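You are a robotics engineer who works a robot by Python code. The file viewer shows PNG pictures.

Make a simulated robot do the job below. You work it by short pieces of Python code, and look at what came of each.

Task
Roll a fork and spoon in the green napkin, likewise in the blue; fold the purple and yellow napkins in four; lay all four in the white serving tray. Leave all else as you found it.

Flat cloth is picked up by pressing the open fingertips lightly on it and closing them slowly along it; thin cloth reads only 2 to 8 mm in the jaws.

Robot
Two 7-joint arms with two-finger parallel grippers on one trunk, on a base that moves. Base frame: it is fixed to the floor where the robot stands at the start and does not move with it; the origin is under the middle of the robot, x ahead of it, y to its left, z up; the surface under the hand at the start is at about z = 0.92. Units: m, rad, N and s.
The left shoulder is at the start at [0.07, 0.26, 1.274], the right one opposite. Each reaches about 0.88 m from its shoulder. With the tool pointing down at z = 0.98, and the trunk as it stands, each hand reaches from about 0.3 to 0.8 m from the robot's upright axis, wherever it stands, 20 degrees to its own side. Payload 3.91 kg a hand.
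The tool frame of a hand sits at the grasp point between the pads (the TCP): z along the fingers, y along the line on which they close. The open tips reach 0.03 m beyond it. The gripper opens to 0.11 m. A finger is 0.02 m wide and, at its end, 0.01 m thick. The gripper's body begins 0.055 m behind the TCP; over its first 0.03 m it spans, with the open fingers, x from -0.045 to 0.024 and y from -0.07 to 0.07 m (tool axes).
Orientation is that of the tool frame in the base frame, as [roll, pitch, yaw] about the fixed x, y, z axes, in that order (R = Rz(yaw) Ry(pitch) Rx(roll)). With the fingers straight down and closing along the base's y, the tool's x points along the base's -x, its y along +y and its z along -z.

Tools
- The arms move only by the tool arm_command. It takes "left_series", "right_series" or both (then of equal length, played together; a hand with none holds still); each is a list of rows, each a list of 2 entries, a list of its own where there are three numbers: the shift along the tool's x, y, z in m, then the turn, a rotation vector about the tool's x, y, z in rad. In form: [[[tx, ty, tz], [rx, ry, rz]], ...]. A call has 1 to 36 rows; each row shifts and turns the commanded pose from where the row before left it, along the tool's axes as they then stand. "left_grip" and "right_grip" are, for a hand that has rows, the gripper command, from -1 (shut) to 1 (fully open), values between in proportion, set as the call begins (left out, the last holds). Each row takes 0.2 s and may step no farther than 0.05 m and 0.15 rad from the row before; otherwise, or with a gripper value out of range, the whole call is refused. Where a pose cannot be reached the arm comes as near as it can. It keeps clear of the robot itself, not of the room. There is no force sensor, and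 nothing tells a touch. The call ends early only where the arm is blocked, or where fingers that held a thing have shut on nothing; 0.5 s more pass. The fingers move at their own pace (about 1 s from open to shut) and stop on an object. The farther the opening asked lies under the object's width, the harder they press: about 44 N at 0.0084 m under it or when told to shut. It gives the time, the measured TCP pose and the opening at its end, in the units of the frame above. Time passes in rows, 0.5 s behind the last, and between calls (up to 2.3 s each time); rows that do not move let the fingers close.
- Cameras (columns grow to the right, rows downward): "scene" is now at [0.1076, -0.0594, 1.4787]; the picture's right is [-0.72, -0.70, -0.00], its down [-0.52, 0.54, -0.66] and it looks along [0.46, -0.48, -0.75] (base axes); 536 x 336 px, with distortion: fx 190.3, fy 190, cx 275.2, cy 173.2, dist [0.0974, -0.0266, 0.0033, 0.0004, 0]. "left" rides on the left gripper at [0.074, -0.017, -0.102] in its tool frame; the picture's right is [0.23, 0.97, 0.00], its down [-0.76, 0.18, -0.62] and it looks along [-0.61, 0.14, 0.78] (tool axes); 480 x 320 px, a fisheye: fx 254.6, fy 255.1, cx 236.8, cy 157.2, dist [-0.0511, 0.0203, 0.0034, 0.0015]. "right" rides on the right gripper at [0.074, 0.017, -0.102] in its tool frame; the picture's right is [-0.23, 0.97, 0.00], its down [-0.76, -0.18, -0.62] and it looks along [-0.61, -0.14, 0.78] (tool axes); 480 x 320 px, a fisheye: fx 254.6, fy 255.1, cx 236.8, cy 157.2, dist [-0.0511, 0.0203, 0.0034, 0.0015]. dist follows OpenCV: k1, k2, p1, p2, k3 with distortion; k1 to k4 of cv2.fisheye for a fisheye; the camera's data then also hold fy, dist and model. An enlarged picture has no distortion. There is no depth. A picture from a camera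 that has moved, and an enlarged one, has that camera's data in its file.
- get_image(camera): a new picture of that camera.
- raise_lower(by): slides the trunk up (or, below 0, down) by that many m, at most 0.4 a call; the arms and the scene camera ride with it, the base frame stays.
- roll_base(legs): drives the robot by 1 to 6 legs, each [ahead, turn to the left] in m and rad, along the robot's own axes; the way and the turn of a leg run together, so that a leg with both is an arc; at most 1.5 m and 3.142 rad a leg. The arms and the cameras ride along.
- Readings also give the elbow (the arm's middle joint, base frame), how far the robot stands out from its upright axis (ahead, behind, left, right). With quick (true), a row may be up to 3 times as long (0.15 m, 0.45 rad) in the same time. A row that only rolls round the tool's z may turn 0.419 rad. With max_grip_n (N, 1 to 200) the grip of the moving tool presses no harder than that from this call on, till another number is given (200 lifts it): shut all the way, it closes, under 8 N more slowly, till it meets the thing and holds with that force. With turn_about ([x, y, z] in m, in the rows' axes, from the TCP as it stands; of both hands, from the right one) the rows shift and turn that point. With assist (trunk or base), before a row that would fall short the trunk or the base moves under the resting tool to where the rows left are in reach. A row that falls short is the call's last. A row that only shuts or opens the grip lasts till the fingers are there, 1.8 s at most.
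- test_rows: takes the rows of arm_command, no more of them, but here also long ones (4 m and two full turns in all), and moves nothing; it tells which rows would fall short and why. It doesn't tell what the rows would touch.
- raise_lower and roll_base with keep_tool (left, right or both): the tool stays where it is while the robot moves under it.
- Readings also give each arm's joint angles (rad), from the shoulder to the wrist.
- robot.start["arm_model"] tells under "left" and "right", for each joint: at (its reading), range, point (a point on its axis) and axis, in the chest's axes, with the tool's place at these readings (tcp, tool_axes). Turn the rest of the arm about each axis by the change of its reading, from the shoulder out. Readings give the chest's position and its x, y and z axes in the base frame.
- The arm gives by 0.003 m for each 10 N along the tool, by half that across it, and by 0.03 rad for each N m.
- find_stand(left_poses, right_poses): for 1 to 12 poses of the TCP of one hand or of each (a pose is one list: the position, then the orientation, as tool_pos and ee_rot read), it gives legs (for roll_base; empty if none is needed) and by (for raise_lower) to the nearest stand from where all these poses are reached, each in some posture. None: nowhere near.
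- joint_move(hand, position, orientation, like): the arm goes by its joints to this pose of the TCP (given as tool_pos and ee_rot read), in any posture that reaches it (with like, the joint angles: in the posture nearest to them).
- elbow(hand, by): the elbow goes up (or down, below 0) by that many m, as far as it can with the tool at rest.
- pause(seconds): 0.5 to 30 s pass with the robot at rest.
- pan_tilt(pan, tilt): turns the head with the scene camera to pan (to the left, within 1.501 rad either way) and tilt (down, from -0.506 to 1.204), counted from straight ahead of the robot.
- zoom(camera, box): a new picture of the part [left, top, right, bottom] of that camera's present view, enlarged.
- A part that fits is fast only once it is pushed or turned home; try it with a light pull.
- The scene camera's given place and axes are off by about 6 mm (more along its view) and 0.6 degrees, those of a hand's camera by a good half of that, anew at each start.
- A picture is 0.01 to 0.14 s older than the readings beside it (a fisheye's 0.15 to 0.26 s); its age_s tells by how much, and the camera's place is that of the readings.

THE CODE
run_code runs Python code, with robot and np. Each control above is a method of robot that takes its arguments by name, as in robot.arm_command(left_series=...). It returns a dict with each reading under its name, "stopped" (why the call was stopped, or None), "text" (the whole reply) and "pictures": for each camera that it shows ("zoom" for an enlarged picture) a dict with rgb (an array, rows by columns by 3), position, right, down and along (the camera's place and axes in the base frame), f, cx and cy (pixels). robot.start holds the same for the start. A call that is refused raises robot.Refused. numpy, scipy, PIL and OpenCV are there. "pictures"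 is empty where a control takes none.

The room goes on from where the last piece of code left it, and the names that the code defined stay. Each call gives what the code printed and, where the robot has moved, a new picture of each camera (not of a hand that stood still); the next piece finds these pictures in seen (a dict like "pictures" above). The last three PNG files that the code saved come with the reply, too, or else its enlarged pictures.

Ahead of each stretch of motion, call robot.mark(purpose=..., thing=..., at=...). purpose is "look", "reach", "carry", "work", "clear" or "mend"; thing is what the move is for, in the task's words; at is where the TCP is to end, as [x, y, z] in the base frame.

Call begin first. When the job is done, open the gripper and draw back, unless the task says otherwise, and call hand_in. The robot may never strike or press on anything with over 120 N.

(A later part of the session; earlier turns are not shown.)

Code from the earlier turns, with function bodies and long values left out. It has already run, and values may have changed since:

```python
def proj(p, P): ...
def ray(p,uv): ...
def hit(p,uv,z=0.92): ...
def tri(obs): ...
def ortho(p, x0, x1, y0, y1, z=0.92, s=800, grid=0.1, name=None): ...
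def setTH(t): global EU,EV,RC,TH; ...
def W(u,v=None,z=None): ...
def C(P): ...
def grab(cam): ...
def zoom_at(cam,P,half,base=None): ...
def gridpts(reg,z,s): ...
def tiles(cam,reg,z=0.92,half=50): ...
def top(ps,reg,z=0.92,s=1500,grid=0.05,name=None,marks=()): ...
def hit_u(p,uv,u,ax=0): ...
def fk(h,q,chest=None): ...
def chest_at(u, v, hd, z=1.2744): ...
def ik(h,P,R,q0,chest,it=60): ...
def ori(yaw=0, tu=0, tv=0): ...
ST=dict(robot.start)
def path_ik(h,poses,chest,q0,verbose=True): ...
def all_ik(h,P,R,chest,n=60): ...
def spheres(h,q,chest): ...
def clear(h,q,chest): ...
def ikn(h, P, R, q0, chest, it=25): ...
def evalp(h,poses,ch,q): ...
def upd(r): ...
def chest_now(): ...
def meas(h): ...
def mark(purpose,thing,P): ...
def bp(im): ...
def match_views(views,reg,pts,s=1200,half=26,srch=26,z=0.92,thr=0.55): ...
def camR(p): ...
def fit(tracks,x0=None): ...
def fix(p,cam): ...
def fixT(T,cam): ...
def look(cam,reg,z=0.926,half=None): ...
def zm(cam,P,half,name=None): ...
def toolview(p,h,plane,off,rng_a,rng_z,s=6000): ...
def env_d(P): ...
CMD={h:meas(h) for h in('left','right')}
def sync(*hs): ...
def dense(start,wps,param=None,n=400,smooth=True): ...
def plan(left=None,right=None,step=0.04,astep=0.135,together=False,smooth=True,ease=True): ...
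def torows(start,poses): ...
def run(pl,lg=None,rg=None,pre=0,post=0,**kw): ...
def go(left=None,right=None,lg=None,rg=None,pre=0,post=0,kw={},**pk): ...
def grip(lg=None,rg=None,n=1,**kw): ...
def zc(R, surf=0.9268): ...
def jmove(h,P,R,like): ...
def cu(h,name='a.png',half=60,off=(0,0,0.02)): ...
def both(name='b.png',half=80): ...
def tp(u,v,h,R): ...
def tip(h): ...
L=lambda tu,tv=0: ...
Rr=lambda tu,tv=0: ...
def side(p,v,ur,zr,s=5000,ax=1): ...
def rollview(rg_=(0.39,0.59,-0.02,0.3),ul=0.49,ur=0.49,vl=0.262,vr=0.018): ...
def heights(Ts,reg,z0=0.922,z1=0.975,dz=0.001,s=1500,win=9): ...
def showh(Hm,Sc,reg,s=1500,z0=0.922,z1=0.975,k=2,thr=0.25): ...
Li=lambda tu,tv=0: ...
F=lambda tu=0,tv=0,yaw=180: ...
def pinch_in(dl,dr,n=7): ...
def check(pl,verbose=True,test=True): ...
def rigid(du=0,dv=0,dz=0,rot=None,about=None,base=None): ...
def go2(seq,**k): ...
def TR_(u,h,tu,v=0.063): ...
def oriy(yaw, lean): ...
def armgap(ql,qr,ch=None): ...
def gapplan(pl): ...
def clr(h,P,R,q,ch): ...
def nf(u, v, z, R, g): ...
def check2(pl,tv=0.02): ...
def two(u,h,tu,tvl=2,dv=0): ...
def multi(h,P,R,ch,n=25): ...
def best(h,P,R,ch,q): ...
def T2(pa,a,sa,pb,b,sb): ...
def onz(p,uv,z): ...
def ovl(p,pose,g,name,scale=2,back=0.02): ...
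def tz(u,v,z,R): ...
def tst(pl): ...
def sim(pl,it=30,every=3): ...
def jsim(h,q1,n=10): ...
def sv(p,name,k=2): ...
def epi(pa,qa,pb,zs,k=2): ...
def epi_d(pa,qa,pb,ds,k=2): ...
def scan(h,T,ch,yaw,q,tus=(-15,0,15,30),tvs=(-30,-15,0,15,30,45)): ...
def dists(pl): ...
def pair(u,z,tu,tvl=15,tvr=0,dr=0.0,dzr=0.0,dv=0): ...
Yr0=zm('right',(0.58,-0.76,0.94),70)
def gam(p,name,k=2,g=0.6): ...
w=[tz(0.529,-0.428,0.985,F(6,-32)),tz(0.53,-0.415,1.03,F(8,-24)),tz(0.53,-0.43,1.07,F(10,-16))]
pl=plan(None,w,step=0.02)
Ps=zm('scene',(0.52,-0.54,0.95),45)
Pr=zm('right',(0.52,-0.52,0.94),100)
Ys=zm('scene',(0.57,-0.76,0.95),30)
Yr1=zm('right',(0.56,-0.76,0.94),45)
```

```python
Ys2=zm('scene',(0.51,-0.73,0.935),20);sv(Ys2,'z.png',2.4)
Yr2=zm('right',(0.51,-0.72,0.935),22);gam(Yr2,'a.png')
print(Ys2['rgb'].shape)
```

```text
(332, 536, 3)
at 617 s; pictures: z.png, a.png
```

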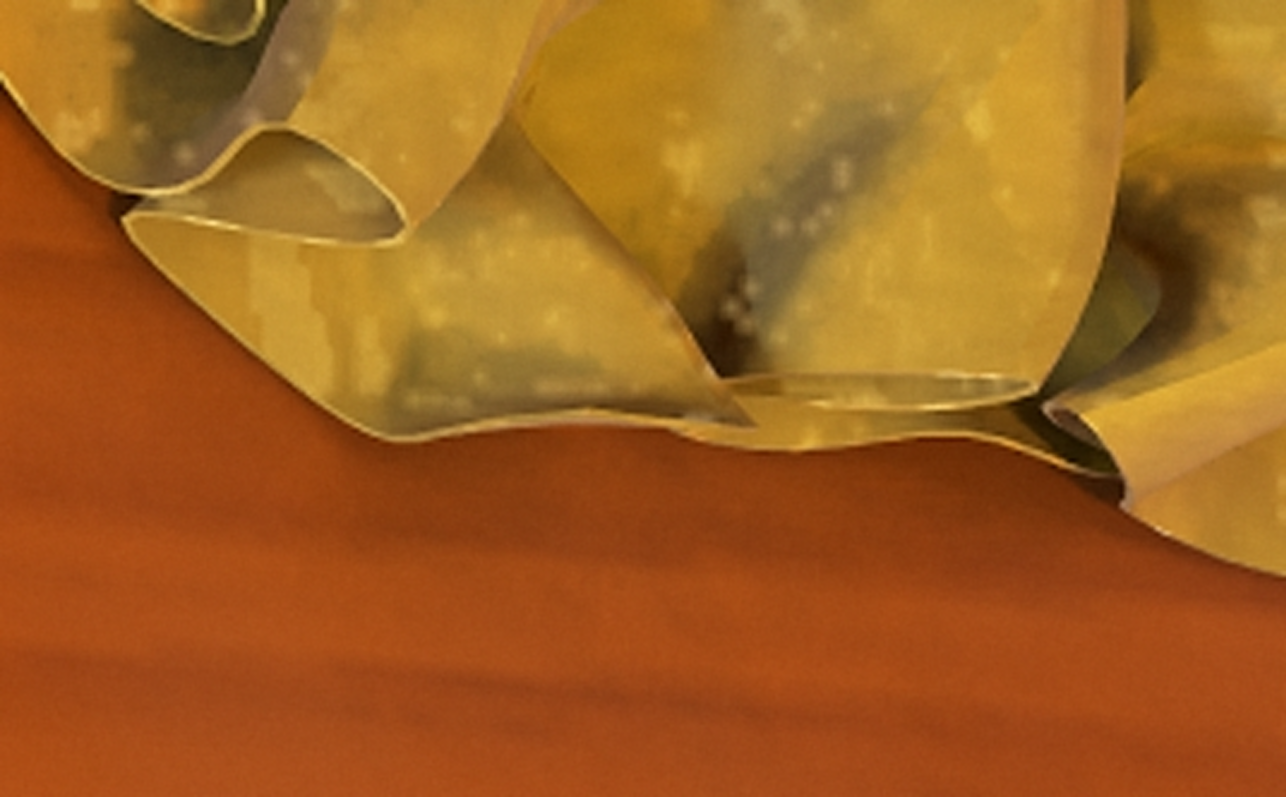

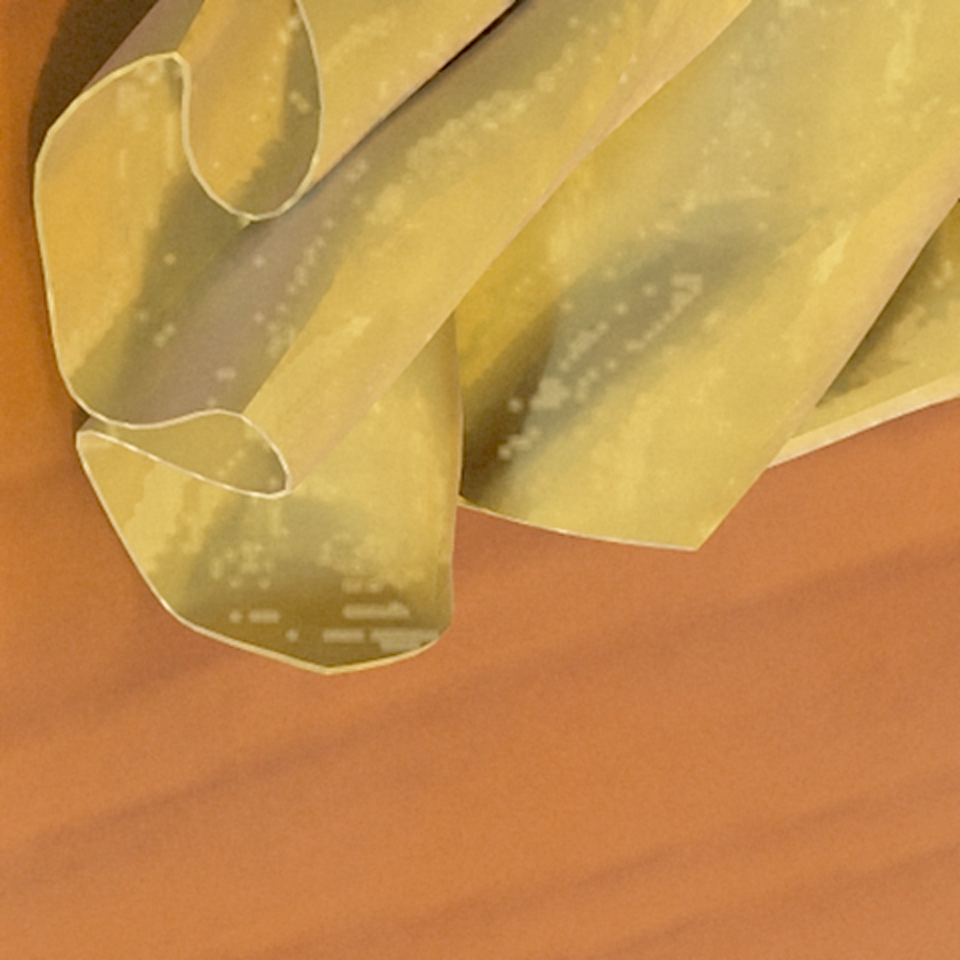

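```python
for a,b in [((755,425),(440,640)),((590,410),(330,672)),((400,440),(180,620)),((1035,388),(697,548)),((125,220),(78,435)),((405,235),(288,490)),((720,380),(462,498))]:
    T2(Ys2,a,1/2.4,Yr2,b,0.5)
q=np.array(ST['right_joint angles']);ch=chest_now()
for yaw in (90,110):
  for tu,tv in[(5,0),(10,-10),(0,-15),(15,0)]:
    P,R=tz(0.505,-0.708,0.93,ori(yaw,tu,tv));e,m,c,qq=best('right',P,R,ch,np.array([1.2,1.55,-1.9,1.5,-0.8,0,0.2]));print(yaw,tu,tv,'e%.3f m%.2f'%(e,m),np.round(clear('right',qq,ch),3),np.round(qq,2))
```

```text
[ 0.5068 -0.7031  0.9547] [array([-6.7,  0.8]), array([ 6.7, -1. ])]
[ 0.507  -0.6889  0.9539] [array([-3.7,  0.4]), array([ 3.6, -0.5])]
[ 0.5119 -0.6923  0.9309] [array([-5. ,  0.3]), array([ 4.5, -0.5])]
[ 0.5104 -0.725   0.963 ] [array([-3. ,  0.6]), array([ 3.3, -0.7])]
[ 0.535  -0.68    0.9275] [array([-4.4,  0.2]), array([ 4.1, -0.4])]
[ 0.5265 -0.6862  0.949 ] [array([-2.4,  0.2]), array([ 2.5, -0.4])]
[ 0.518  -0.7191  0.9406] [array([-3.4,  0.4]), array([ 3.3, -0.6])]
90 5 0 e0.000 m0.71 [0.754 0.058 0.141 0.35 ] [ 0.95  1.36 -1.74  0.89 -0.76  0.37 -0.14]
90 10 -10 e0.000 m0.87 [0.754 0.081 0.169 0.358] [ 0.84  1.47 -1.66  1.18 -0.6   0.04 -0.01]
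90 0 -15 e0.000 m0.60 [0.754 0.093 0.12  0.341] [ 0.99  1.36 -1.71  1.08 -0.86 -0.06 -0.04]
90 15 0 e0.000 m0.90 [0.754 0.058 0.186 0.367] [ 0.76  1.48 -1.66  1.08 -0.44  0.33 -0.01]
110 5 0 e0.000 m0.71 [0.754 0.057 0.141 0.355] [ 0.95  1.36 -1.74  0.89 -0.76  0.37 -0.49]
110 10 -10 e0.000 m0.87 [0.754 0.08  0.169 0.364] [ 0.85  1.47 -1.66  1.18 -0.6   0.04 -0.36]
110 0 -15 e0.000 m0.60 [0.754 0.092 0.12  0.347] [ 0.99  1.36 -1.71  1.08 -0.86 -0.05 -0.39]
110 15 0 e0.000 m0.90 [0.754 0.057 0.186 0.373] [ 0.76  1.48 -1.66  1.08 -0.44  0.33 -0.36]
at 617 s; pictures: none, as the robot has not moved
```

```python
w=[tz(0.515,-0.58,1.06,ori(135,14,-10)),tz(0.497,-0.695,1.005,Rr(10,-6))]
pl=plan(None,w,step=0.035);tst(pl);sim(pl,every=4)
mark('reach','yellow napkin',(0.505,-0.70,0.96));run(pl,rg=0.03);print(ST['right_joint angles'])
Yr3=zm('right',(0.515,-0.71,0.945),60);gam(Yr3,'a.png',2,0.8)
Ys3=zm('scene',(0.51,-0.73,0.935),20);sv(Ys3,'z.png',2.4)
```

```text
13 every row is in reach
r 0 0.000 0.11 [ 1.84  1.29 -2.2   2.17 -1.36 -0.44 -0.48] elb [ 0.37 -0.55  1.43] wr [ 0.49 -0.39  1.27] [0.75 0.24 0.07]
r 4 0.000 0.27 [ 1.38  1.61 -1.66  1.96 -1.2  -0.37 -0.53] elb [ 0.26 -0.6   1.41] wr [ 0.47 -0.5   1.27] [0.75 0.24 0.11]
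r 8 0.000 0.53 [ 0.91  1.69 -1.36  1.69 -0.94 -0.16 -0.31] elb [ 0.24 -0.6   1.43] wr [ 0.46 -0.6   1.25] [0.75 0.16 0.14]
r 12 0.000 0.67 [ 0.68  1.62 -1.3   1.35 -0.8   0.07 -0.04] elb [ 0.26 -0.6   1.41] wr [ 0.46 -0.67  1.21] [0.75 0.08 0.16]
right t620.1 at [ 0.4894 -0.6931  1.0288] dev mm [-3.5 -0.6  0.3] rot [ 0.001 -0.002 -0.01 ] w 0.0309 elb [ 0.24 -0.6   1.4 ] cl [0.755 0.084 0.163]
[1.744, 1.646, -2.238, 1.34, -0.897, 0.012, -0.103]
at 620 s; pictures: scene, right, a.png, z.png
```

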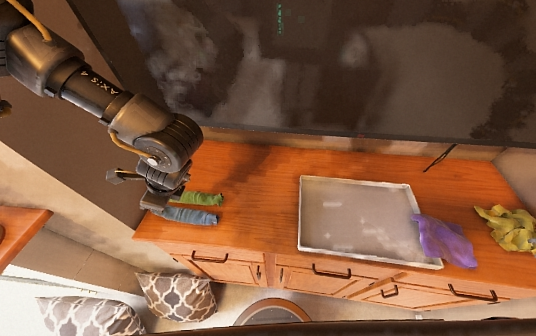

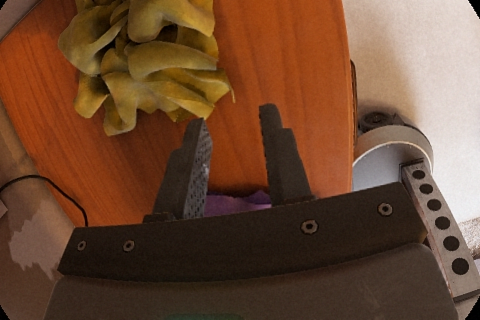

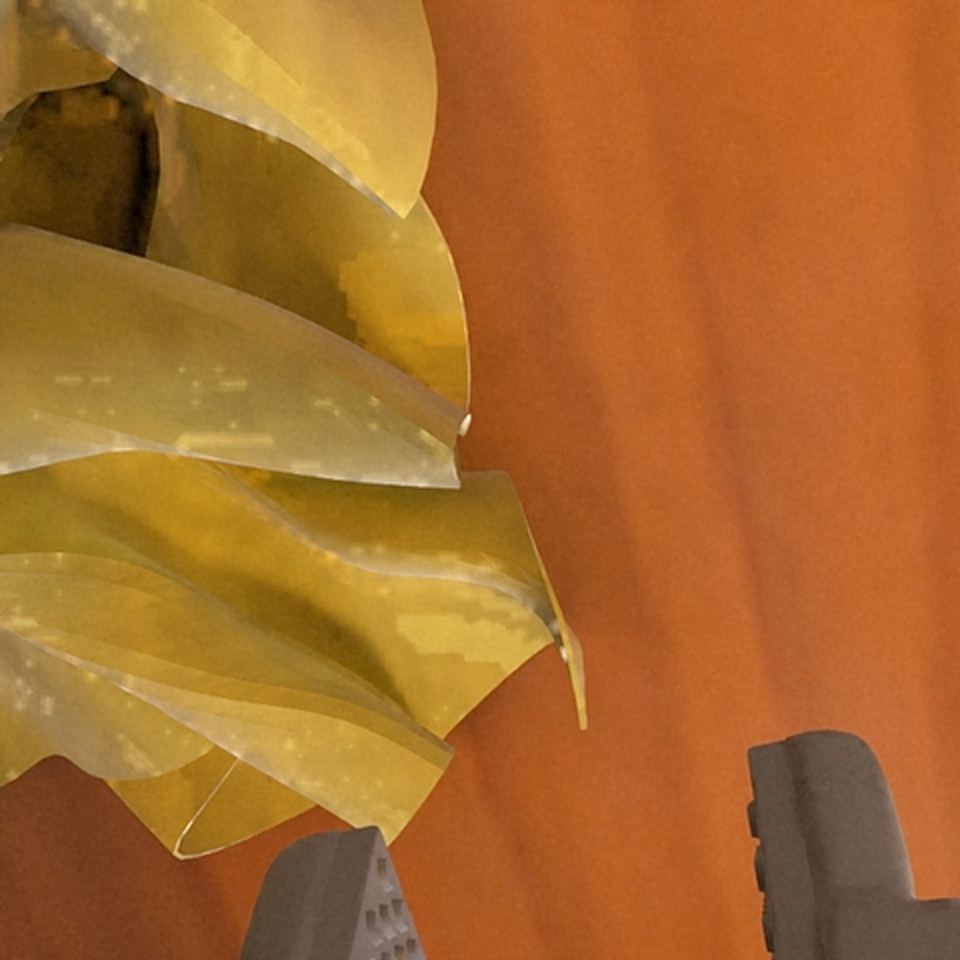

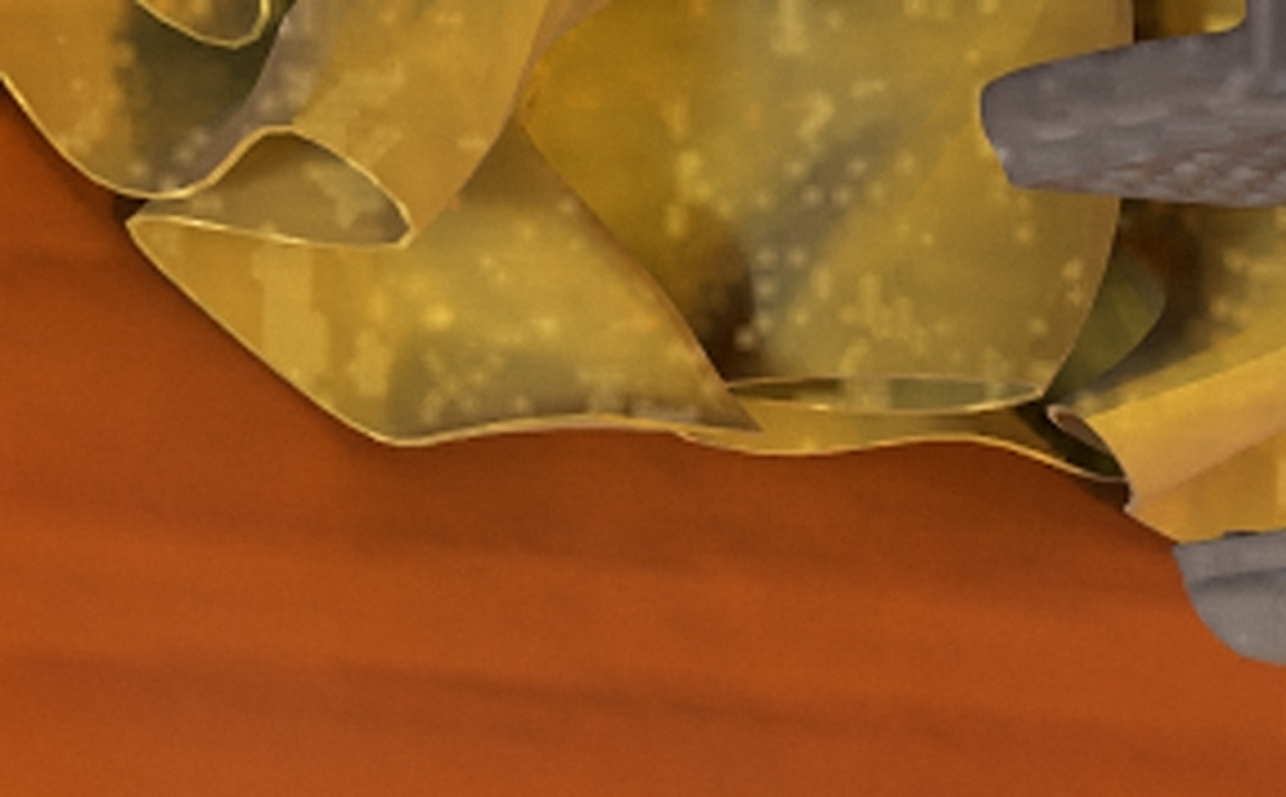

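```python
A=T2(Ys3,(595,415),1/2.4,Yr3,(585,728),0.5);T2(Yr2,(330,672),0.5,Yr3,(585,728),0.5)
T2(Ys3,(400,443),1/2.4,Yr3,(556,645),0.5);T2(Ys3,(760,430),1/2.4,Yr3,(560,620),0.5);T2(Ys3,(408,240),1/2.4,Yr3,(452,752),0.5)
sync('right')
Rg=Rr(4,-4);G=tz(A[0]+0.0,A[1]-0.004,A[2]-0.017,Rg);print(G[0])
ovl(Yr3,G,0.018,'a.png');ovl(Ys3,G,0.018,'z.png',2.4)
```

```text
[ 0.5068 -0.6921  0.9525] [array([0.2, 0.6]), array([-0.6,  0.2])]
[ 0.5067 -0.6914  0.9509] [array([ 1., -2.]), array([1.8, 0.3])]
[ 0.5133 -0.6956  0.9296] [array([-1.9, -5.7]), array([ 5. , -1.8])]
[ 0.5061 -0.7056  0.9545] [array([0.3, 0.9]), array([-0.9,  0.3])]
[ 0.5262 -0.6894  0.9469] [array([0.4, 1.8]), array([-1.7,  0.6])]
[ 0.50511919 -0.6944006   0.9593512 ]
at 620 s; pictures: a.png, z.png
```

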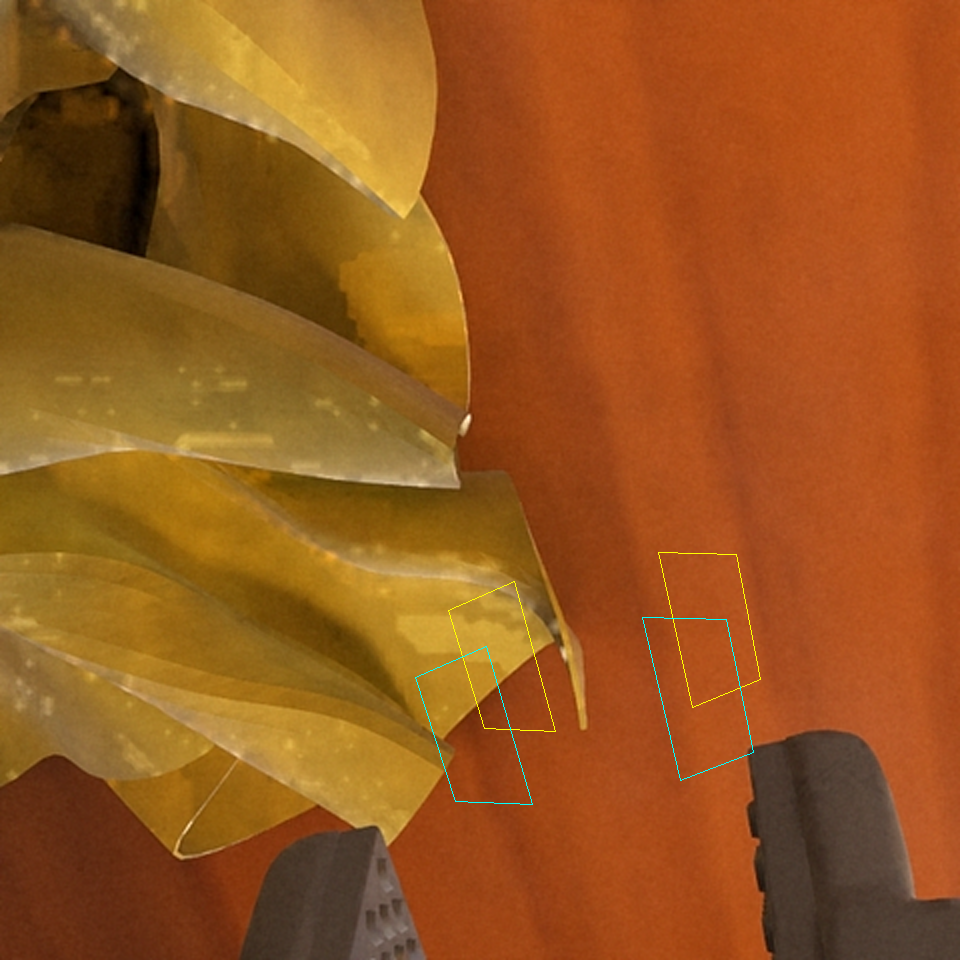

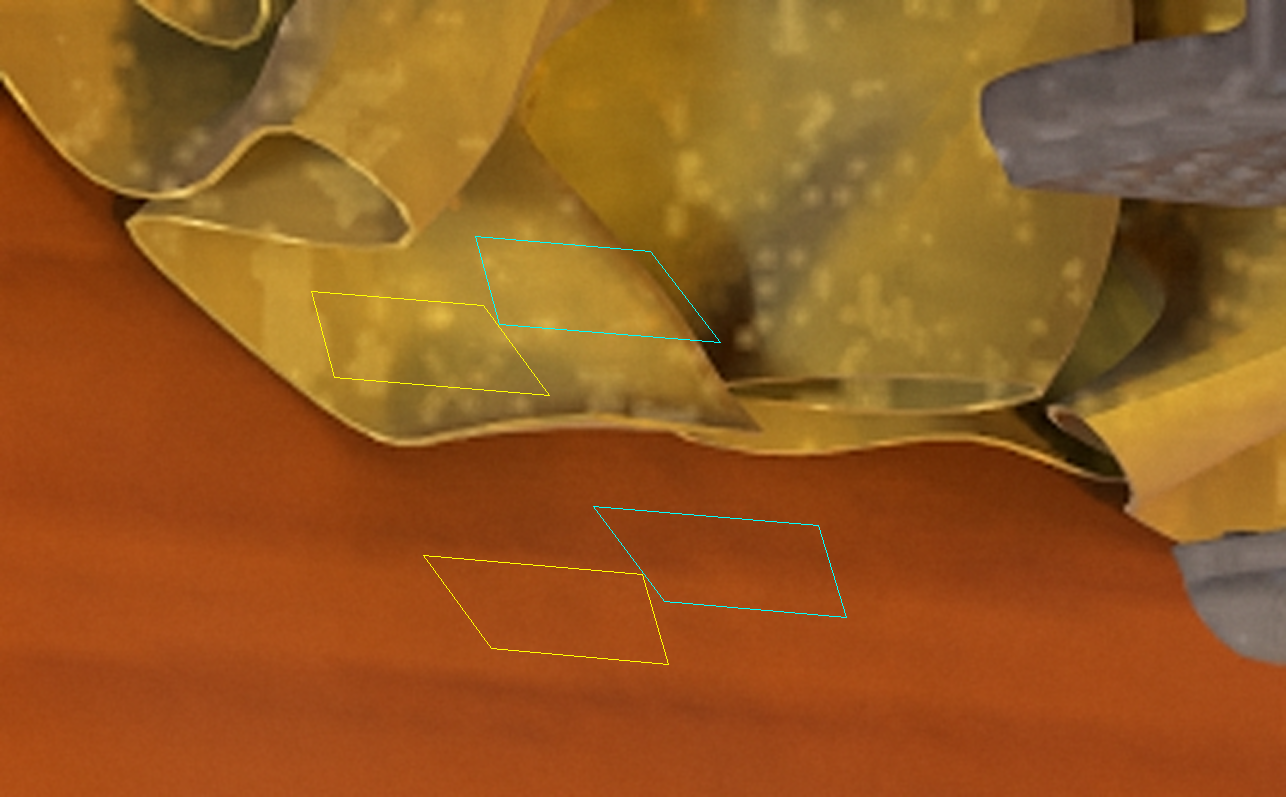

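```python
Rg=Rr(2,-6);G=tz(0.506,-0.696,0.9365,Rg)
pl=plan(None,[tz(0.5045,-0.693,0.968,Rg),G],step=0.018);tst(pl)
mark('reach','yellow napkin corner',G[0]);run(pl,rg=0.018)
Yr4=cu('right',None,50);gam(Yr4,'a.png',1.6,0.8);Ys4=zm('scene',(0.51,-0.71,0.945),20);sv(Ys4,'z.png',2)
```

```text
5 every row is in reach
right t621.5 at [ 0.5056 -0.6935  0.96  ] dev mm [ 0.4 -0.  -0.4] rot [-0.     0.001  0.005] w 0.0179 elb [ 0.33 -0.57  1.37] cl [0.754 0.084 0.129]
at 622 s; pictures: scene, right, a.png, z.png
```

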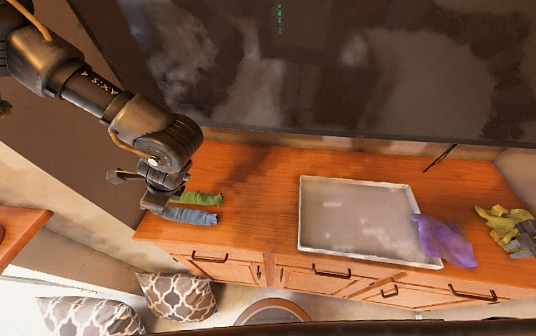

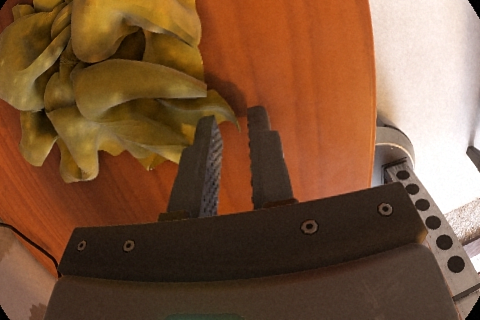

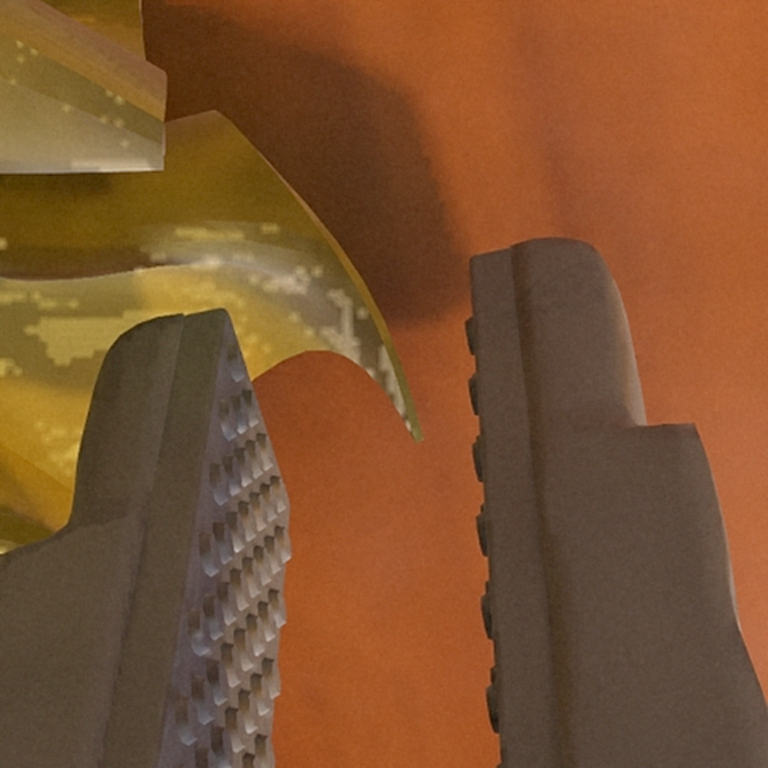

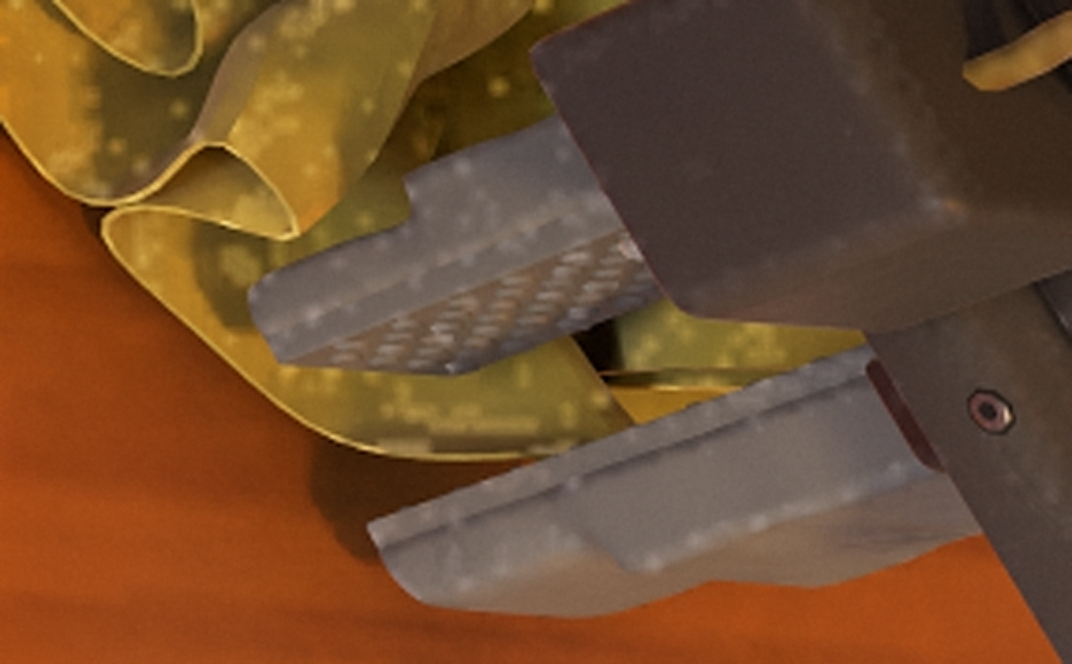

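```python
P,R=CMD['right']
run({'right':[(P+np.array([-0.003,-0.001,-0.002])*(i+1)/2,R) for i in range(2)]},rg=0,post=3,max_grip_n=20)
Yr4=cu('right',None,50);gam(Yr4,'a.png',1.2,0.8)
ch=chest_now();print(ST['right_joint angles'],ch[0])
for T in [(0.53,-0.70,1.10),(0.54,-0.68,1.25),(0.54,-0.64,1.40),(0.53,-0.52,1.43),(0.52,-0.38,1.43)]:
    for nm,q in(('A',np.array([1.5,1.6,-1.8,1.5,-1.0,0.5,0.2])),('B',np.array([0.1,1.9,-0.5,1.4,-0.8,1.0,0.3]))):
        print(nm,end=' ');scan('right',T,ch,85,q,tus=(0,15,30,45),tvs=(0,15,30,45,60))
```

```text
right t622.6 at [ 0.5022 -0.6945  0.9585] dev mm [-0.   0.   0.1] rot [0.002 0.003 0.005] w 0.0016 elb [ 0.33 -0.57  1.37] cl [0.755 0.083 0.132]
[1.302, 1.372, -2.169, 1.077, -0.723, 0.215, 0.019] [0.07667522 0.02279585 1.4155    ]
A r (0.53, -0.7, 1.1) [(0.74, 30, 0, 0.07), (0.73, 30, 15, 0.04), (0.62, 45, 0, 0.07), (0.54, 45, 15, 0.04), (0.32, 15, 0, 0.07), (0.17, 15, 15, 0.04)]
B r (0.53, -0.7, 1.1) [(0.8, 30, 15, 0.04), (0.77, 15, 15, 0.04), (0.74, 15, 0, 0.07), (0.74, 45, 15, 0.04), (0.72, 30, 0, 0.07), (0.7, 45, 0, 0.07)]
A r (0.54, -0.68, 1.25) [(0.66, 45, 30, 0.04), (0.61, 45, 15, 0.06), (0.56, 45, 0, 0.09), (0.51, 30, 15, 0.06), (0.46, 30, 0, 0.09)]
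B r (0.54, -0.68, 1.25) [(0.68, 30, 30, 0.03), (0.66, 45, 30, 0.04), (0.59, 15, 30, 0.03), (0.58, 30, 15, 0.06), (0.56, 45, 15, 0.06), (0.52, 15, 15, 0.06)]
A r (0.54, -0.64, 1.4) [(0.59, 45, 45, 0.04), (0.54, 45, 30, 0.08), (0.48, 45, 15, 0.1), (0.45, 45, 0, 0.13)]
B r (0.54, -0.64, 1.4) [(0.59, 45, 45, 0.04), (0.5, 45, 30, 0.08), (0.45, 30, 45, 0.03), (0.43, 30, 30, 0.07), (0.43, 45, 15, 0.1), (0.39, 45, 0, 0.13)]
A r (0.53, -0.52, 1.43) [(0.61, 45, 60, 0.13), (0.55, 45, 45, 0.15), (0.49, 45, 30, 0.15), (0.43, 45, 15, 0.15), (0.38, 45, 0, 0.15)]
B r (0.53, -0.52, 1.43) [(0.59, 30, 60, 0.12), (0.58, 45, 60, 0.13), (0.5, 45, 45, 0.15), (0.48, 30, 45, 0.12), (0.44, 45, 30, 0.15), (0.4, 15, 60, 0.1)]
A r (0.52, -0.38, 1.43) [(0.53, 30, 60, 0.13), (0.42, 30, 45, 0.13), (0.39, 45, 60, 0.15), (0.31, 45, 45, 0.16), (0.22, 45, 30, 0.16), (0.19, 15, 60, 0.11)]
B r (0.52, -0.38, 1.43) [(0.66, 15, 60, 0.11), (0.59, 0, 60, 0.08), (0.52, 15, 45, 0.11), (0.52, 30, 60, 0.13), (0.46, 30, 45, 0.13), (0.41, 0, 45, 0.08)]
at 623 s; pictures: scene, right, a.png
```

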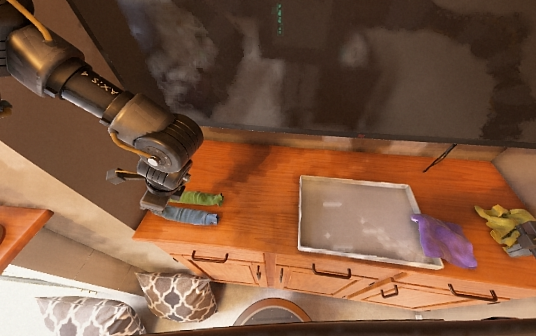

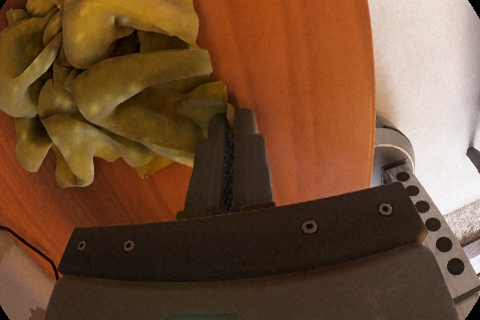

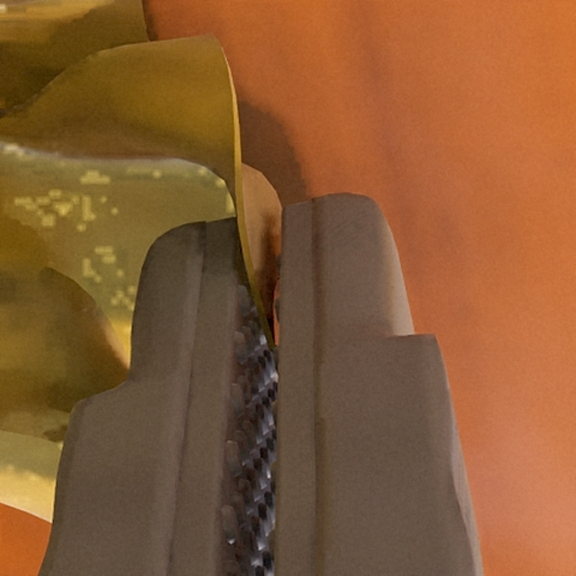

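```python
w=[tz(0.53,-0.70,1.08,ori(88,20,0)),tz(0.545,-0.69,1.25,ori(86,38,10)),tz(0.545,-0.665,1.415,ori(85,46,22))]
pl=plan(None,w,step=0.028);tst(pl);sim(pl,every=3)
```

```text
18 every row is in reach
r 0 0.000 0.66 [ 1.14  1.42 -1.87  1.09 -0.8   0.16 -0.05] elb [ 0.32 -0.58  1.37] wr [ 0.49 -0.68  1.16] [0.75 0.08 0.14]
r 3 0.000 0.61 [ 1.05  1.62 -1.53  1.26 -0.86  0.17 -0.1 ] elb [ 0.26 -0.6   1.41] wr [ 0.47 -0.69  1.24] [0.75 0.07 0.13]
r 6 0.000 0.67 [ 0.86  1.78 -1.26  1.37 -0.79  0.3  -0.04] elb [ 0.21 -0.6   1.45] wr [ 0.45 -0.71  1.31] [0.75 0.06 0.11]
r 9 0.000 0.65 [ 0.74  1.92 -1.12  1.43 -0.64  0.49  0.08] elb [ 0.18 -0.59  1.5 ] wr [ 0.43 -0.72  1.38] [0.75 0.06 0.12]
r 12 0.000 0.55 [ 0.74  2.02 -1.03  1.43 -0.61  0.67  0.17] elb [ 0.16 -0.58  1.53] wr [ 0.41 -0.73  1.45] [0.75 0.06 0.13]
r 15 0.000 0.49 [ 0.69  2.08 -0.87  1.37 -0.65  0.86  0.24] elb [ 0.15 -0.57  1.55] wr [ 0.4  -0.74  1.52] [0.75 0.06 0.13]
r 17 0.000 0.46 [ 0.67  2.11 -0.79  1.33 -0.66  0.94  0.29] elb [ 0.15 -0.57  1.57] wr [ 0.39 -0.74  1.55] [0.75 0.07 0.14]
at 623 s; pictures: scene
```

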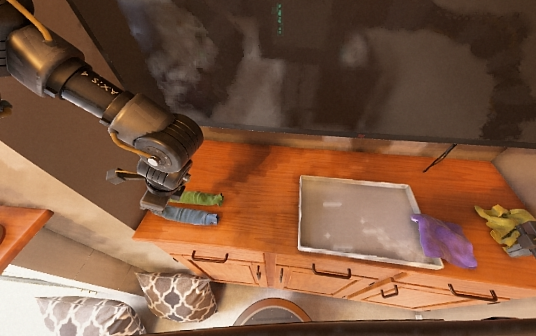

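```python
mark('carry','yellow napkin',w[-1][0]);run(pl);print(ST['right_joint angles'])
Ys4=zm('scene',(0.54,-0.66,1.0),45);sv(Ys4,'z.png',2)
```

```text
right t626.7 at [ 0.5292 -0.672   1.4307] dev mm [1.  1.1 0.6] rot [-0.002  0.004  0.006] w 0.0016 elb [ 0.17 -0.59  1.52] cl [0.755 0.07  0.137]
[0.78, 1.953, -0.536, 1.197, -1.216, 0.789, -0.051]
at 627 s; pictures: scene, right, z.png
```

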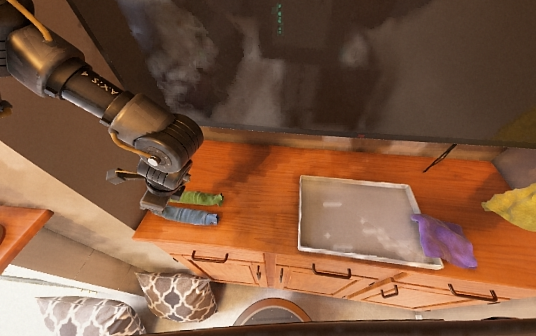

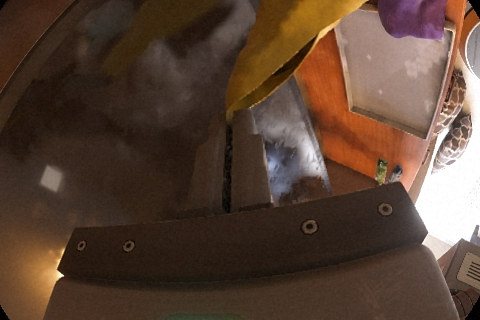

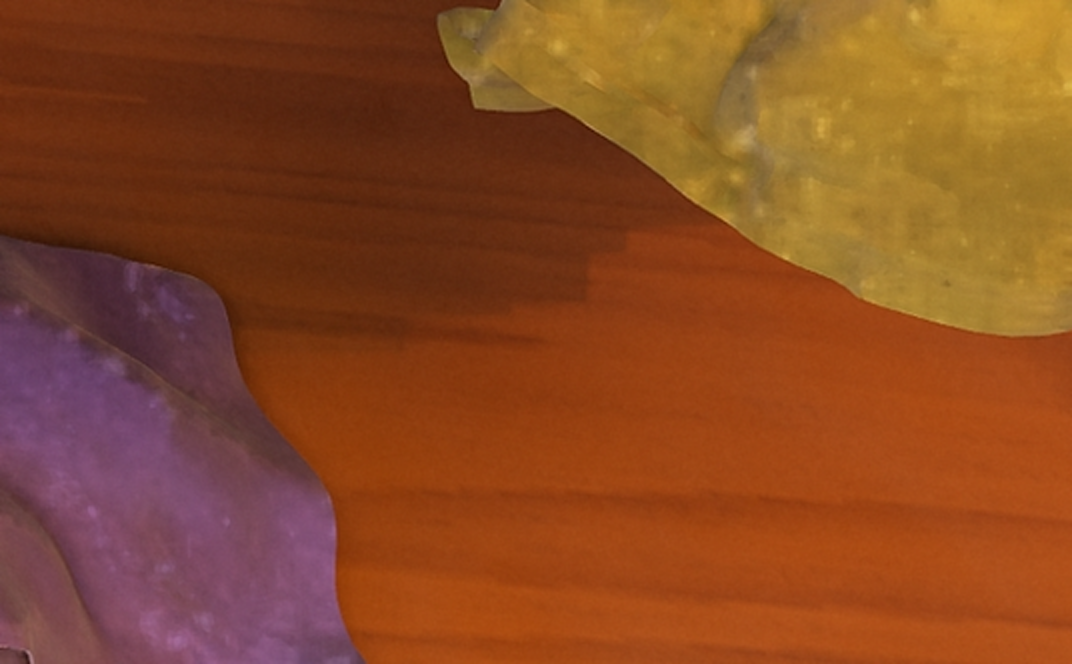

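```python
ch=chest_now()
for T,R in [((0.505,-0.19,1.42),ori(90,0,35)),((0.505,-0.22,1.44),ori(90,5,40))]:
    P=np.array(T)-0.024*R[:,2]
    q1,e,m,pts=ikn('right',P,R,np.array([2.3,1.18,-1.66,2.19,-1.2,0.78,1.52]),ch,it=8);print(e,m,np.round(q1,2));jsim('right',q1)
```

```text
1.8833266632992384e-14 0.24463961843904136 [ 2.39  1.16 -1.67  2.16 -1.22  0.81  1.53]
0.0 [ 0.546 -0.664  1.416] dir [ 0.7   0.34 -0.63] elb [ 0.17 -0.59  1.52] [0.755 0.07  0.137]
0.1 [ 0.563 -0.618  1.387] dir [ 0.66  0.46 -0.6 ] elb [ 0.18 -0.6   1.49] [0.755 0.095 0.115]
0.2 [ 0.581 -0.563  1.37 ] dir [ 0.6   0.58 -0.56] elb [ 0.2  -0.6   1.46] [0.755 0.125 0.089]
0.3 [ 0.596 -0.502  1.365] dir [ 0.52  0.68 -0.52] elb [ 0.22 -0.6   1.44] [0.755 0.165 0.064]
0.4 [ 0.605 -0.44   1.369] dir [ 0.42  0.75 -0.5 ] elb [ 0.25 -0.6   1.43] [0.755 0.209 0.044]
0.5 [ 0.605 -0.378  1.379] dir [ 0.32  0.8  -0.5 ] elb [ 0.28 -0.59  1.43] [0.755 0.233 0.032]
0.6 [ 0.597 -0.322  1.392] dir [ 0.21  0.82 -0.53] elb [ 0.3  -0.58  1.44] [0.755 0.229 0.03 ]
0.7 [ 0.58  -0.273  1.405] dir [ 0.12  0.81 -0.58] elb [ 0.33 -0.57  1.45] [0.755 0.23  0.037]
0.8 [ 0.557 -0.234  1.415] dir [ 0.05  0.76 -0.65] elb [ 0.35 -0.56  1.48] [0.755 0.237 0.052]
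0.9 [ 0.531 -0.206  1.42 ] dir [ 0.01  0.68 -0.73] elb [ 0.36 -0.55  1.51] [0.755 0.247 0.074]
1.0 [ 0.505 -0.19   1.42 ] dir [-0.    0.57 -0.82] elb [ 0.36 -0.54  1.54] [0.752 0.26  0.099]
5.3489957112234374e-14 0.20720145029812853 [ 2.43  1.28 -1.63  2.15 -1.26  0.83  1.45]
0.0 [ 0.546 -0.664  1.416] dir [ 0.7   0.34 -0.63] elb [ 0.17 -0.59  1.52] [0.755 0.07  0.137]
0.1 [ 0.559 -0.621  1.392] dir [ 0.67  0.45 -0.59] elb [ 0.18 -0.59  1.49] [0.755 0.094 0.12 ]
0.2 [ 0.574 -0.571  1.379] dir [ 0.62  0.56 -0.55] elb [ 0.19 -0.6   1.47] [0.755 0.12  0.099]
0.3 [ 0.586 -0.516  1.376] dir [ 0.55  0.66 -0.52] elb [ 0.21 -0.6   1.45] [0.755 0.155 0.078]
0.4 [ 0.594 -0.46   1.381] dir [ 0.46  0.74 -0.49] elb [ 0.23 -0.6   1.43] [0.755 0.195 0.061]
0.5 [ 0.594 -0.404  1.392] dir [ 0.37  0.79 -0.49] elb [ 0.25 -0.6   1.43] [0.755 0.23  0.05 ]
0.6 [ 0.587 -0.352  1.406] dir [ 0.28  0.81 -0.51] elb [ 0.28 -0.59  1.43] [0.755 0.233 0.047]
0.7 [ 0.573 -0.305  1.42 ] dir [ 0.2   0.81 -0.55] elb [ 0.3  -0.58  1.45] [0.755 0.23  0.052]
0.8 [ 0.553 -0.267  1.431] dir [ 0.13  0.78 -0.61] elb [ 0.32 -0.58  1.47] [0.755 0.231 0.065]
0.9 [ 0.529 -0.239  1.438] dir [ 0.09  0.72 -0.68] elb [ 0.33 -0.57  1.49] [0.755 0.236 0.084]
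1.0 [ 0.505 -0.22   1.44 ] dir [ 0.08  0.64 -0.76] elb [ 0.33 -0.56  1.52] [0.755 0.244 0.107]
at 627 s; pictures: none, as the robot has not moved
```

```python
w=[tz(0.54,-0.57,1.445,ori(86,38,36)),tz(0.52,-0.38,1.45,ori(88,15,50))]
pl=plan(None,w,step=0.035);tst(pl);sim(pl,every=4)
mark('carry','yellow napkin',(0.505,-0.2,1.42));run(pl);print(ST['right_joint angles'])
ch=chest_now();R=ori(90,0,35);P=np.array((0.505,-0.19,1.41))-0.024*R[:,2]
q1,e,m,pts=ikn('right',P,R,np.array([2.3,1.18,-1.66,2.19,-1.2,0.78,1.52]),ch,it=8);print(e,m,np.round(q1,2));jsim('right',q1)
```

```text
10 every row is in reach
r 0 0.000 0.50 [ 0.7   2.07 -0.69  1.32 -0.87  0.93  0.2 ] elb [ 0.15 -0.57  1.56] wr [ 0.4  -0.73  1.56] [0.75 0.08 0.14]
r 4 0.000 0.44 [ 0.63  2.13 -0.58  1.58 -0.76  1.1   0.59] elb [ 0.15 -0.56  1.58] wr [ 0.43 -0.65  1.58] [0.75 0.16 0.12]
r 8 0.000 0.51 [ 0.57  2.06 -0.35  1.83 -0.76  1.12  0.95] elb [ 0.17 -0.57  1.57] wr [ 0.47 -0.55  1.58] [0.75 0.26 0.11]
r 9 0.000 0.53 [ 0.56  2.04 -0.31  1.85 -0.75  1.12  1.  ] elb [ 0.18 -0.57  1.57] wr [ 0.47 -0.54  1.58] [0.75 0.27 0.11]
right t632.1 at [ 0.5152 -0.3959  1.4643] dev mm [ 0.6  2.2 -0.4] rot [-0.003  0.     0.004] w 0.0016 elb [ 0.21 -0.59  1.52] cl [0.755 0.272 0.107]
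[0.576, 1.861, -0.068, 1.815, -1.178, 1.038, 0.852]
7.663433678273282e-15 0.2574066682455416 [ 2.37  1.17 -1.67  2.18 -1.21  0.79  1.53]
0.0 [ 0.521 -0.378  1.449] dir [ 0.22  0.76 -0.62] elb [ 0.21 -0.59  1.52] [0.755 0.272 0.107]
0.1 [ 0.519 -0.371  1.433] dir [ 0.21  0.79 -0.58] elb [ 0.21 -0.59  1.49] [0.755 0.265 0.107]
0.2 [ 0.519 -0.356  1.419] dir [ 0.19  0.82 -0.54] elb [ 0.22 -0.6   1.47] [0.755 0.256 0.103]
0.3 [ 0.522 -0.334  1.409] dir [ 0.15  0.84 -0.52] elb [ 0.24 -0.6   1.45] [0.755 0.246 0.097]
0.4 [ 0.524 -0.307  1.403] dir [ 0.1   0.85 -0.52] elb [ 0.26 -0.59  1.43] [0.755 0.237 0.09 ]
0.5 [ 0.524 -0.279  1.4  ] dir [ 0.05  0.85 -0.53] elb [ 0.29 -0.59  1.43] [0.755 0.231 0.084]
0.6 [ 0.523 -0.252  1.401] dir [ 0.    0.82 -0.57] elb [ 0.31 -0.58  1.44] [0.755 0.229 0.081]
0.7 [ 0.519 -0.227  1.402] dir [-0.03  0.79 -0.62] elb [ 0.33 -0.57  1.45] [0.755 0.231 0.082]
0.8 [ 0.514 -0.208  1.405] dir [-0.04  0.73 -0.68] elb [ 0.35 -0.56  1.48] [0.755 0.238 0.085]
0.9 [ 0.509 -0.195  1.407] dir [-0.03  0.66 -0.75] elb [ 0.36 -0.55  1.5 ] [0.755 0.247 0.091]
1.0 [ 0.505 -0.19   1.41 ] dir [ 0.    0.57 -0.82] elb [ 0.36 -0.54  1.54] [0.752 0.258 0.099]
at 632 s; pictures: scene, right
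```

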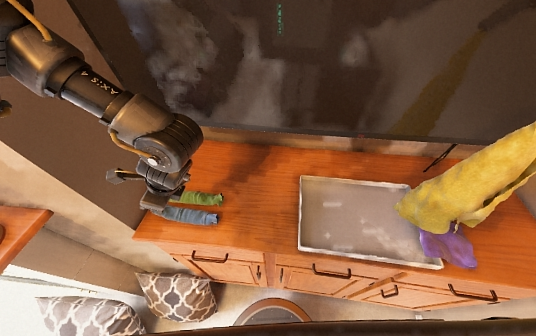

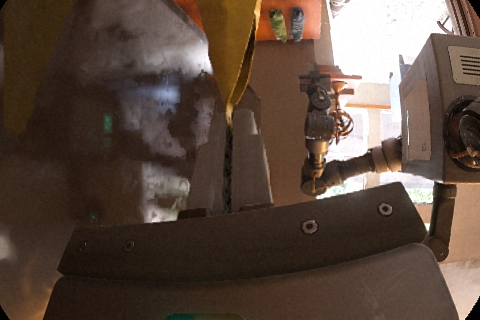

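```python
Ys4=zm('scene',(0.52,-0.38,1.17),80);sv(Ys4,'z.png',2)
```

```text
at 634 s; pictures: z.png
```

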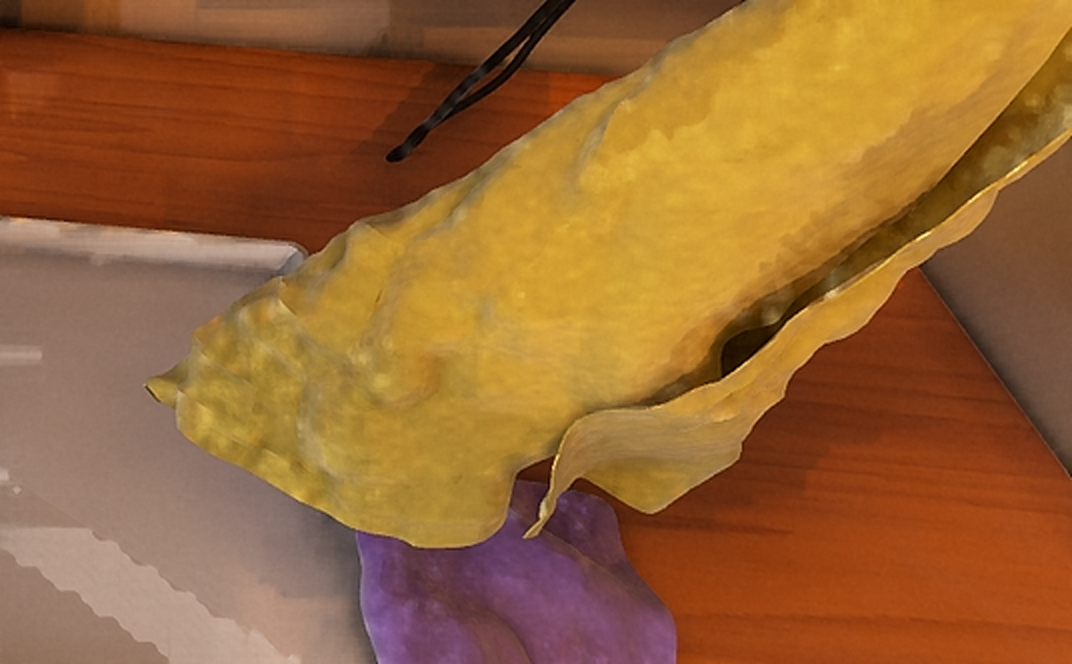

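```python
R=ori(75,0,35);P=np.array((0.51,-0.17,1.41))-0.024*R[:,2]
q1,e,m,pts=ikn('right',P,R,np.array([2.3,1.1,-1.66,2.19,-1.15,0.78,1.8]),ch,it=10);print(e,m,np.round(q1,2));jsim('right',q1,5)
mark('carry','yellow napkin',P);jmove('right',P,R,q1);print(ST['right_width'])
Ys4=zm('scene',(0.50,-0.17,1.12),85);sv(Ys4,'z.png',2)
```

```text
8.272714827466263e-15 0.315863300597788 [ 2.36  1.13 -1.68  2.18 -1.15  0.76  1.84]
0.0 [ 0.521 -0.378  1.449] dir [ 0.22  0.76 -0.62] elb [ 0.21 -0.59  1.52] [0.755 0.272 0.107]
0.2 [ 0.523 -0.353  1.417] dir [ 0.19  0.82 -0.54] elb [ 0.23 -0.6   1.46] [0.755 0.254 0.099]
0.4 [ 0.529 -0.3    1.402] dir [ 0.09  0.86 -0.51] elb [ 0.27 -0.59  1.43] [0.755 0.235 0.083]
0.6 [ 0.529 -0.239  1.401] dir [-0.    0.83 -0.56] elb [ 0.32 -0.58  1.44] [0.755 0.229 0.074]
0.8 [ 0.52  -0.19   1.405] dir [-0.05  0.73 -0.68] elb [ 0.36 -0.55  1.48] [0.755 0.242 0.078]
1.0 [ 0.51 -0.17  1.41] dir [ 0.    0.57 -0.82] elb [ 0.37 -0.53  1.55] [0.73  0.266 0.093]
Traceback (most recent call last):
  File "code288", line 4, in <module>
    mark('carry','yellow napkin',P);jmove('right',P,R,q1);print(ST['right_width'])
                                    ~~~~~^^^^^^^^^^^^^^^^
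  File "code26", line 5, in jmove
    r=upd(robot.joint_move(hand=h,position=[float(x) for x in W(np.array(P,float))],orientation=[float(x) for x in Rot.from_matrix(RC@R).as_euler('xyz')],like=[float(x) for x in like]))
          ~~~~~~~~~~~~~~~~^^^^^^^^^^^^^^^^^^^^^^^^^^^^^^^^^^^^^^^^^^^^^^^^^^^^^^^^^^^^^^^^^^^^^^^^^^^^^^^^^^^^^^^^^^^^^^^^^^^^^^^^^^^^^^^^^^^^^^^^^^^^^^^^^^^^^^^^^^^^^^^^^^^^^^^^^^^^^^
Refused: it found no way there; nothing moved
at 634 s; pictures: scene
```

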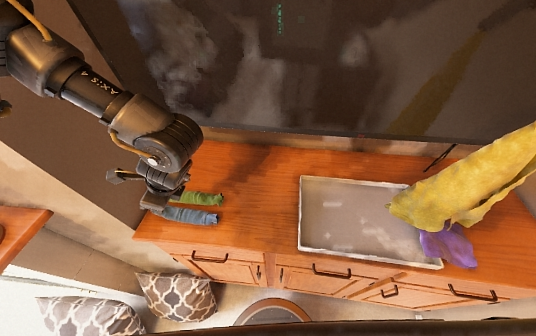

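```python
R=ori(90,0,35);P=np.array((0.505,-0.19,1.405))-0.024*R[:,2]
q1=np.array([2.349,1.182,-1.66,2.19,-1.206,0.78,1.52]);jsim('right',q1,5)
try:
    jmove('right',P,R,q1);print(ST['right_width'])
except robot.Refused as e: print(e)
Ys4=zm('scene',(0.50,-0.17,1.12),85);sv(Ys4,'z.png',2)
```

```text
0.0 [ 0.521 -0.378  1.449] dir [ 0.22  0.76 -0.62] elb [ 0.21 -0.59  1.52] [0.755 0.272 0.107]
0.2 [ 0.519 -0.356  1.418] dir [ 0.19  0.82 -0.55] elb [ 0.22 -0.6   1.47] [0.755 0.256 0.103]
0.4 [ 0.523 -0.308  1.4  ] dir [ 0.1   0.85 -0.52] elb [ 0.26 -0.59  1.43] [0.755 0.237 0.09 ]
0.6 [ 0.522 -0.252  1.397] dir [ 0.01  0.82 -0.57] elb [ 0.31 -0.58  1.44] [0.755 0.229 0.082]
0.8 [ 0.514 -0.208  1.4  ] dir [-0.04  0.73 -0.68] elb [ 0.35 -0.56  1.47] [0.755 0.237 0.086]
1.0 [ 0.505 -0.19   1.404] dir [-0.    0.57 -0.82] elb [ 0.36 -0.54  1.53] [0.753 0.257 0.099]
it found no way there; nothing moved
at 636 s; pictures: scene, z.png
```

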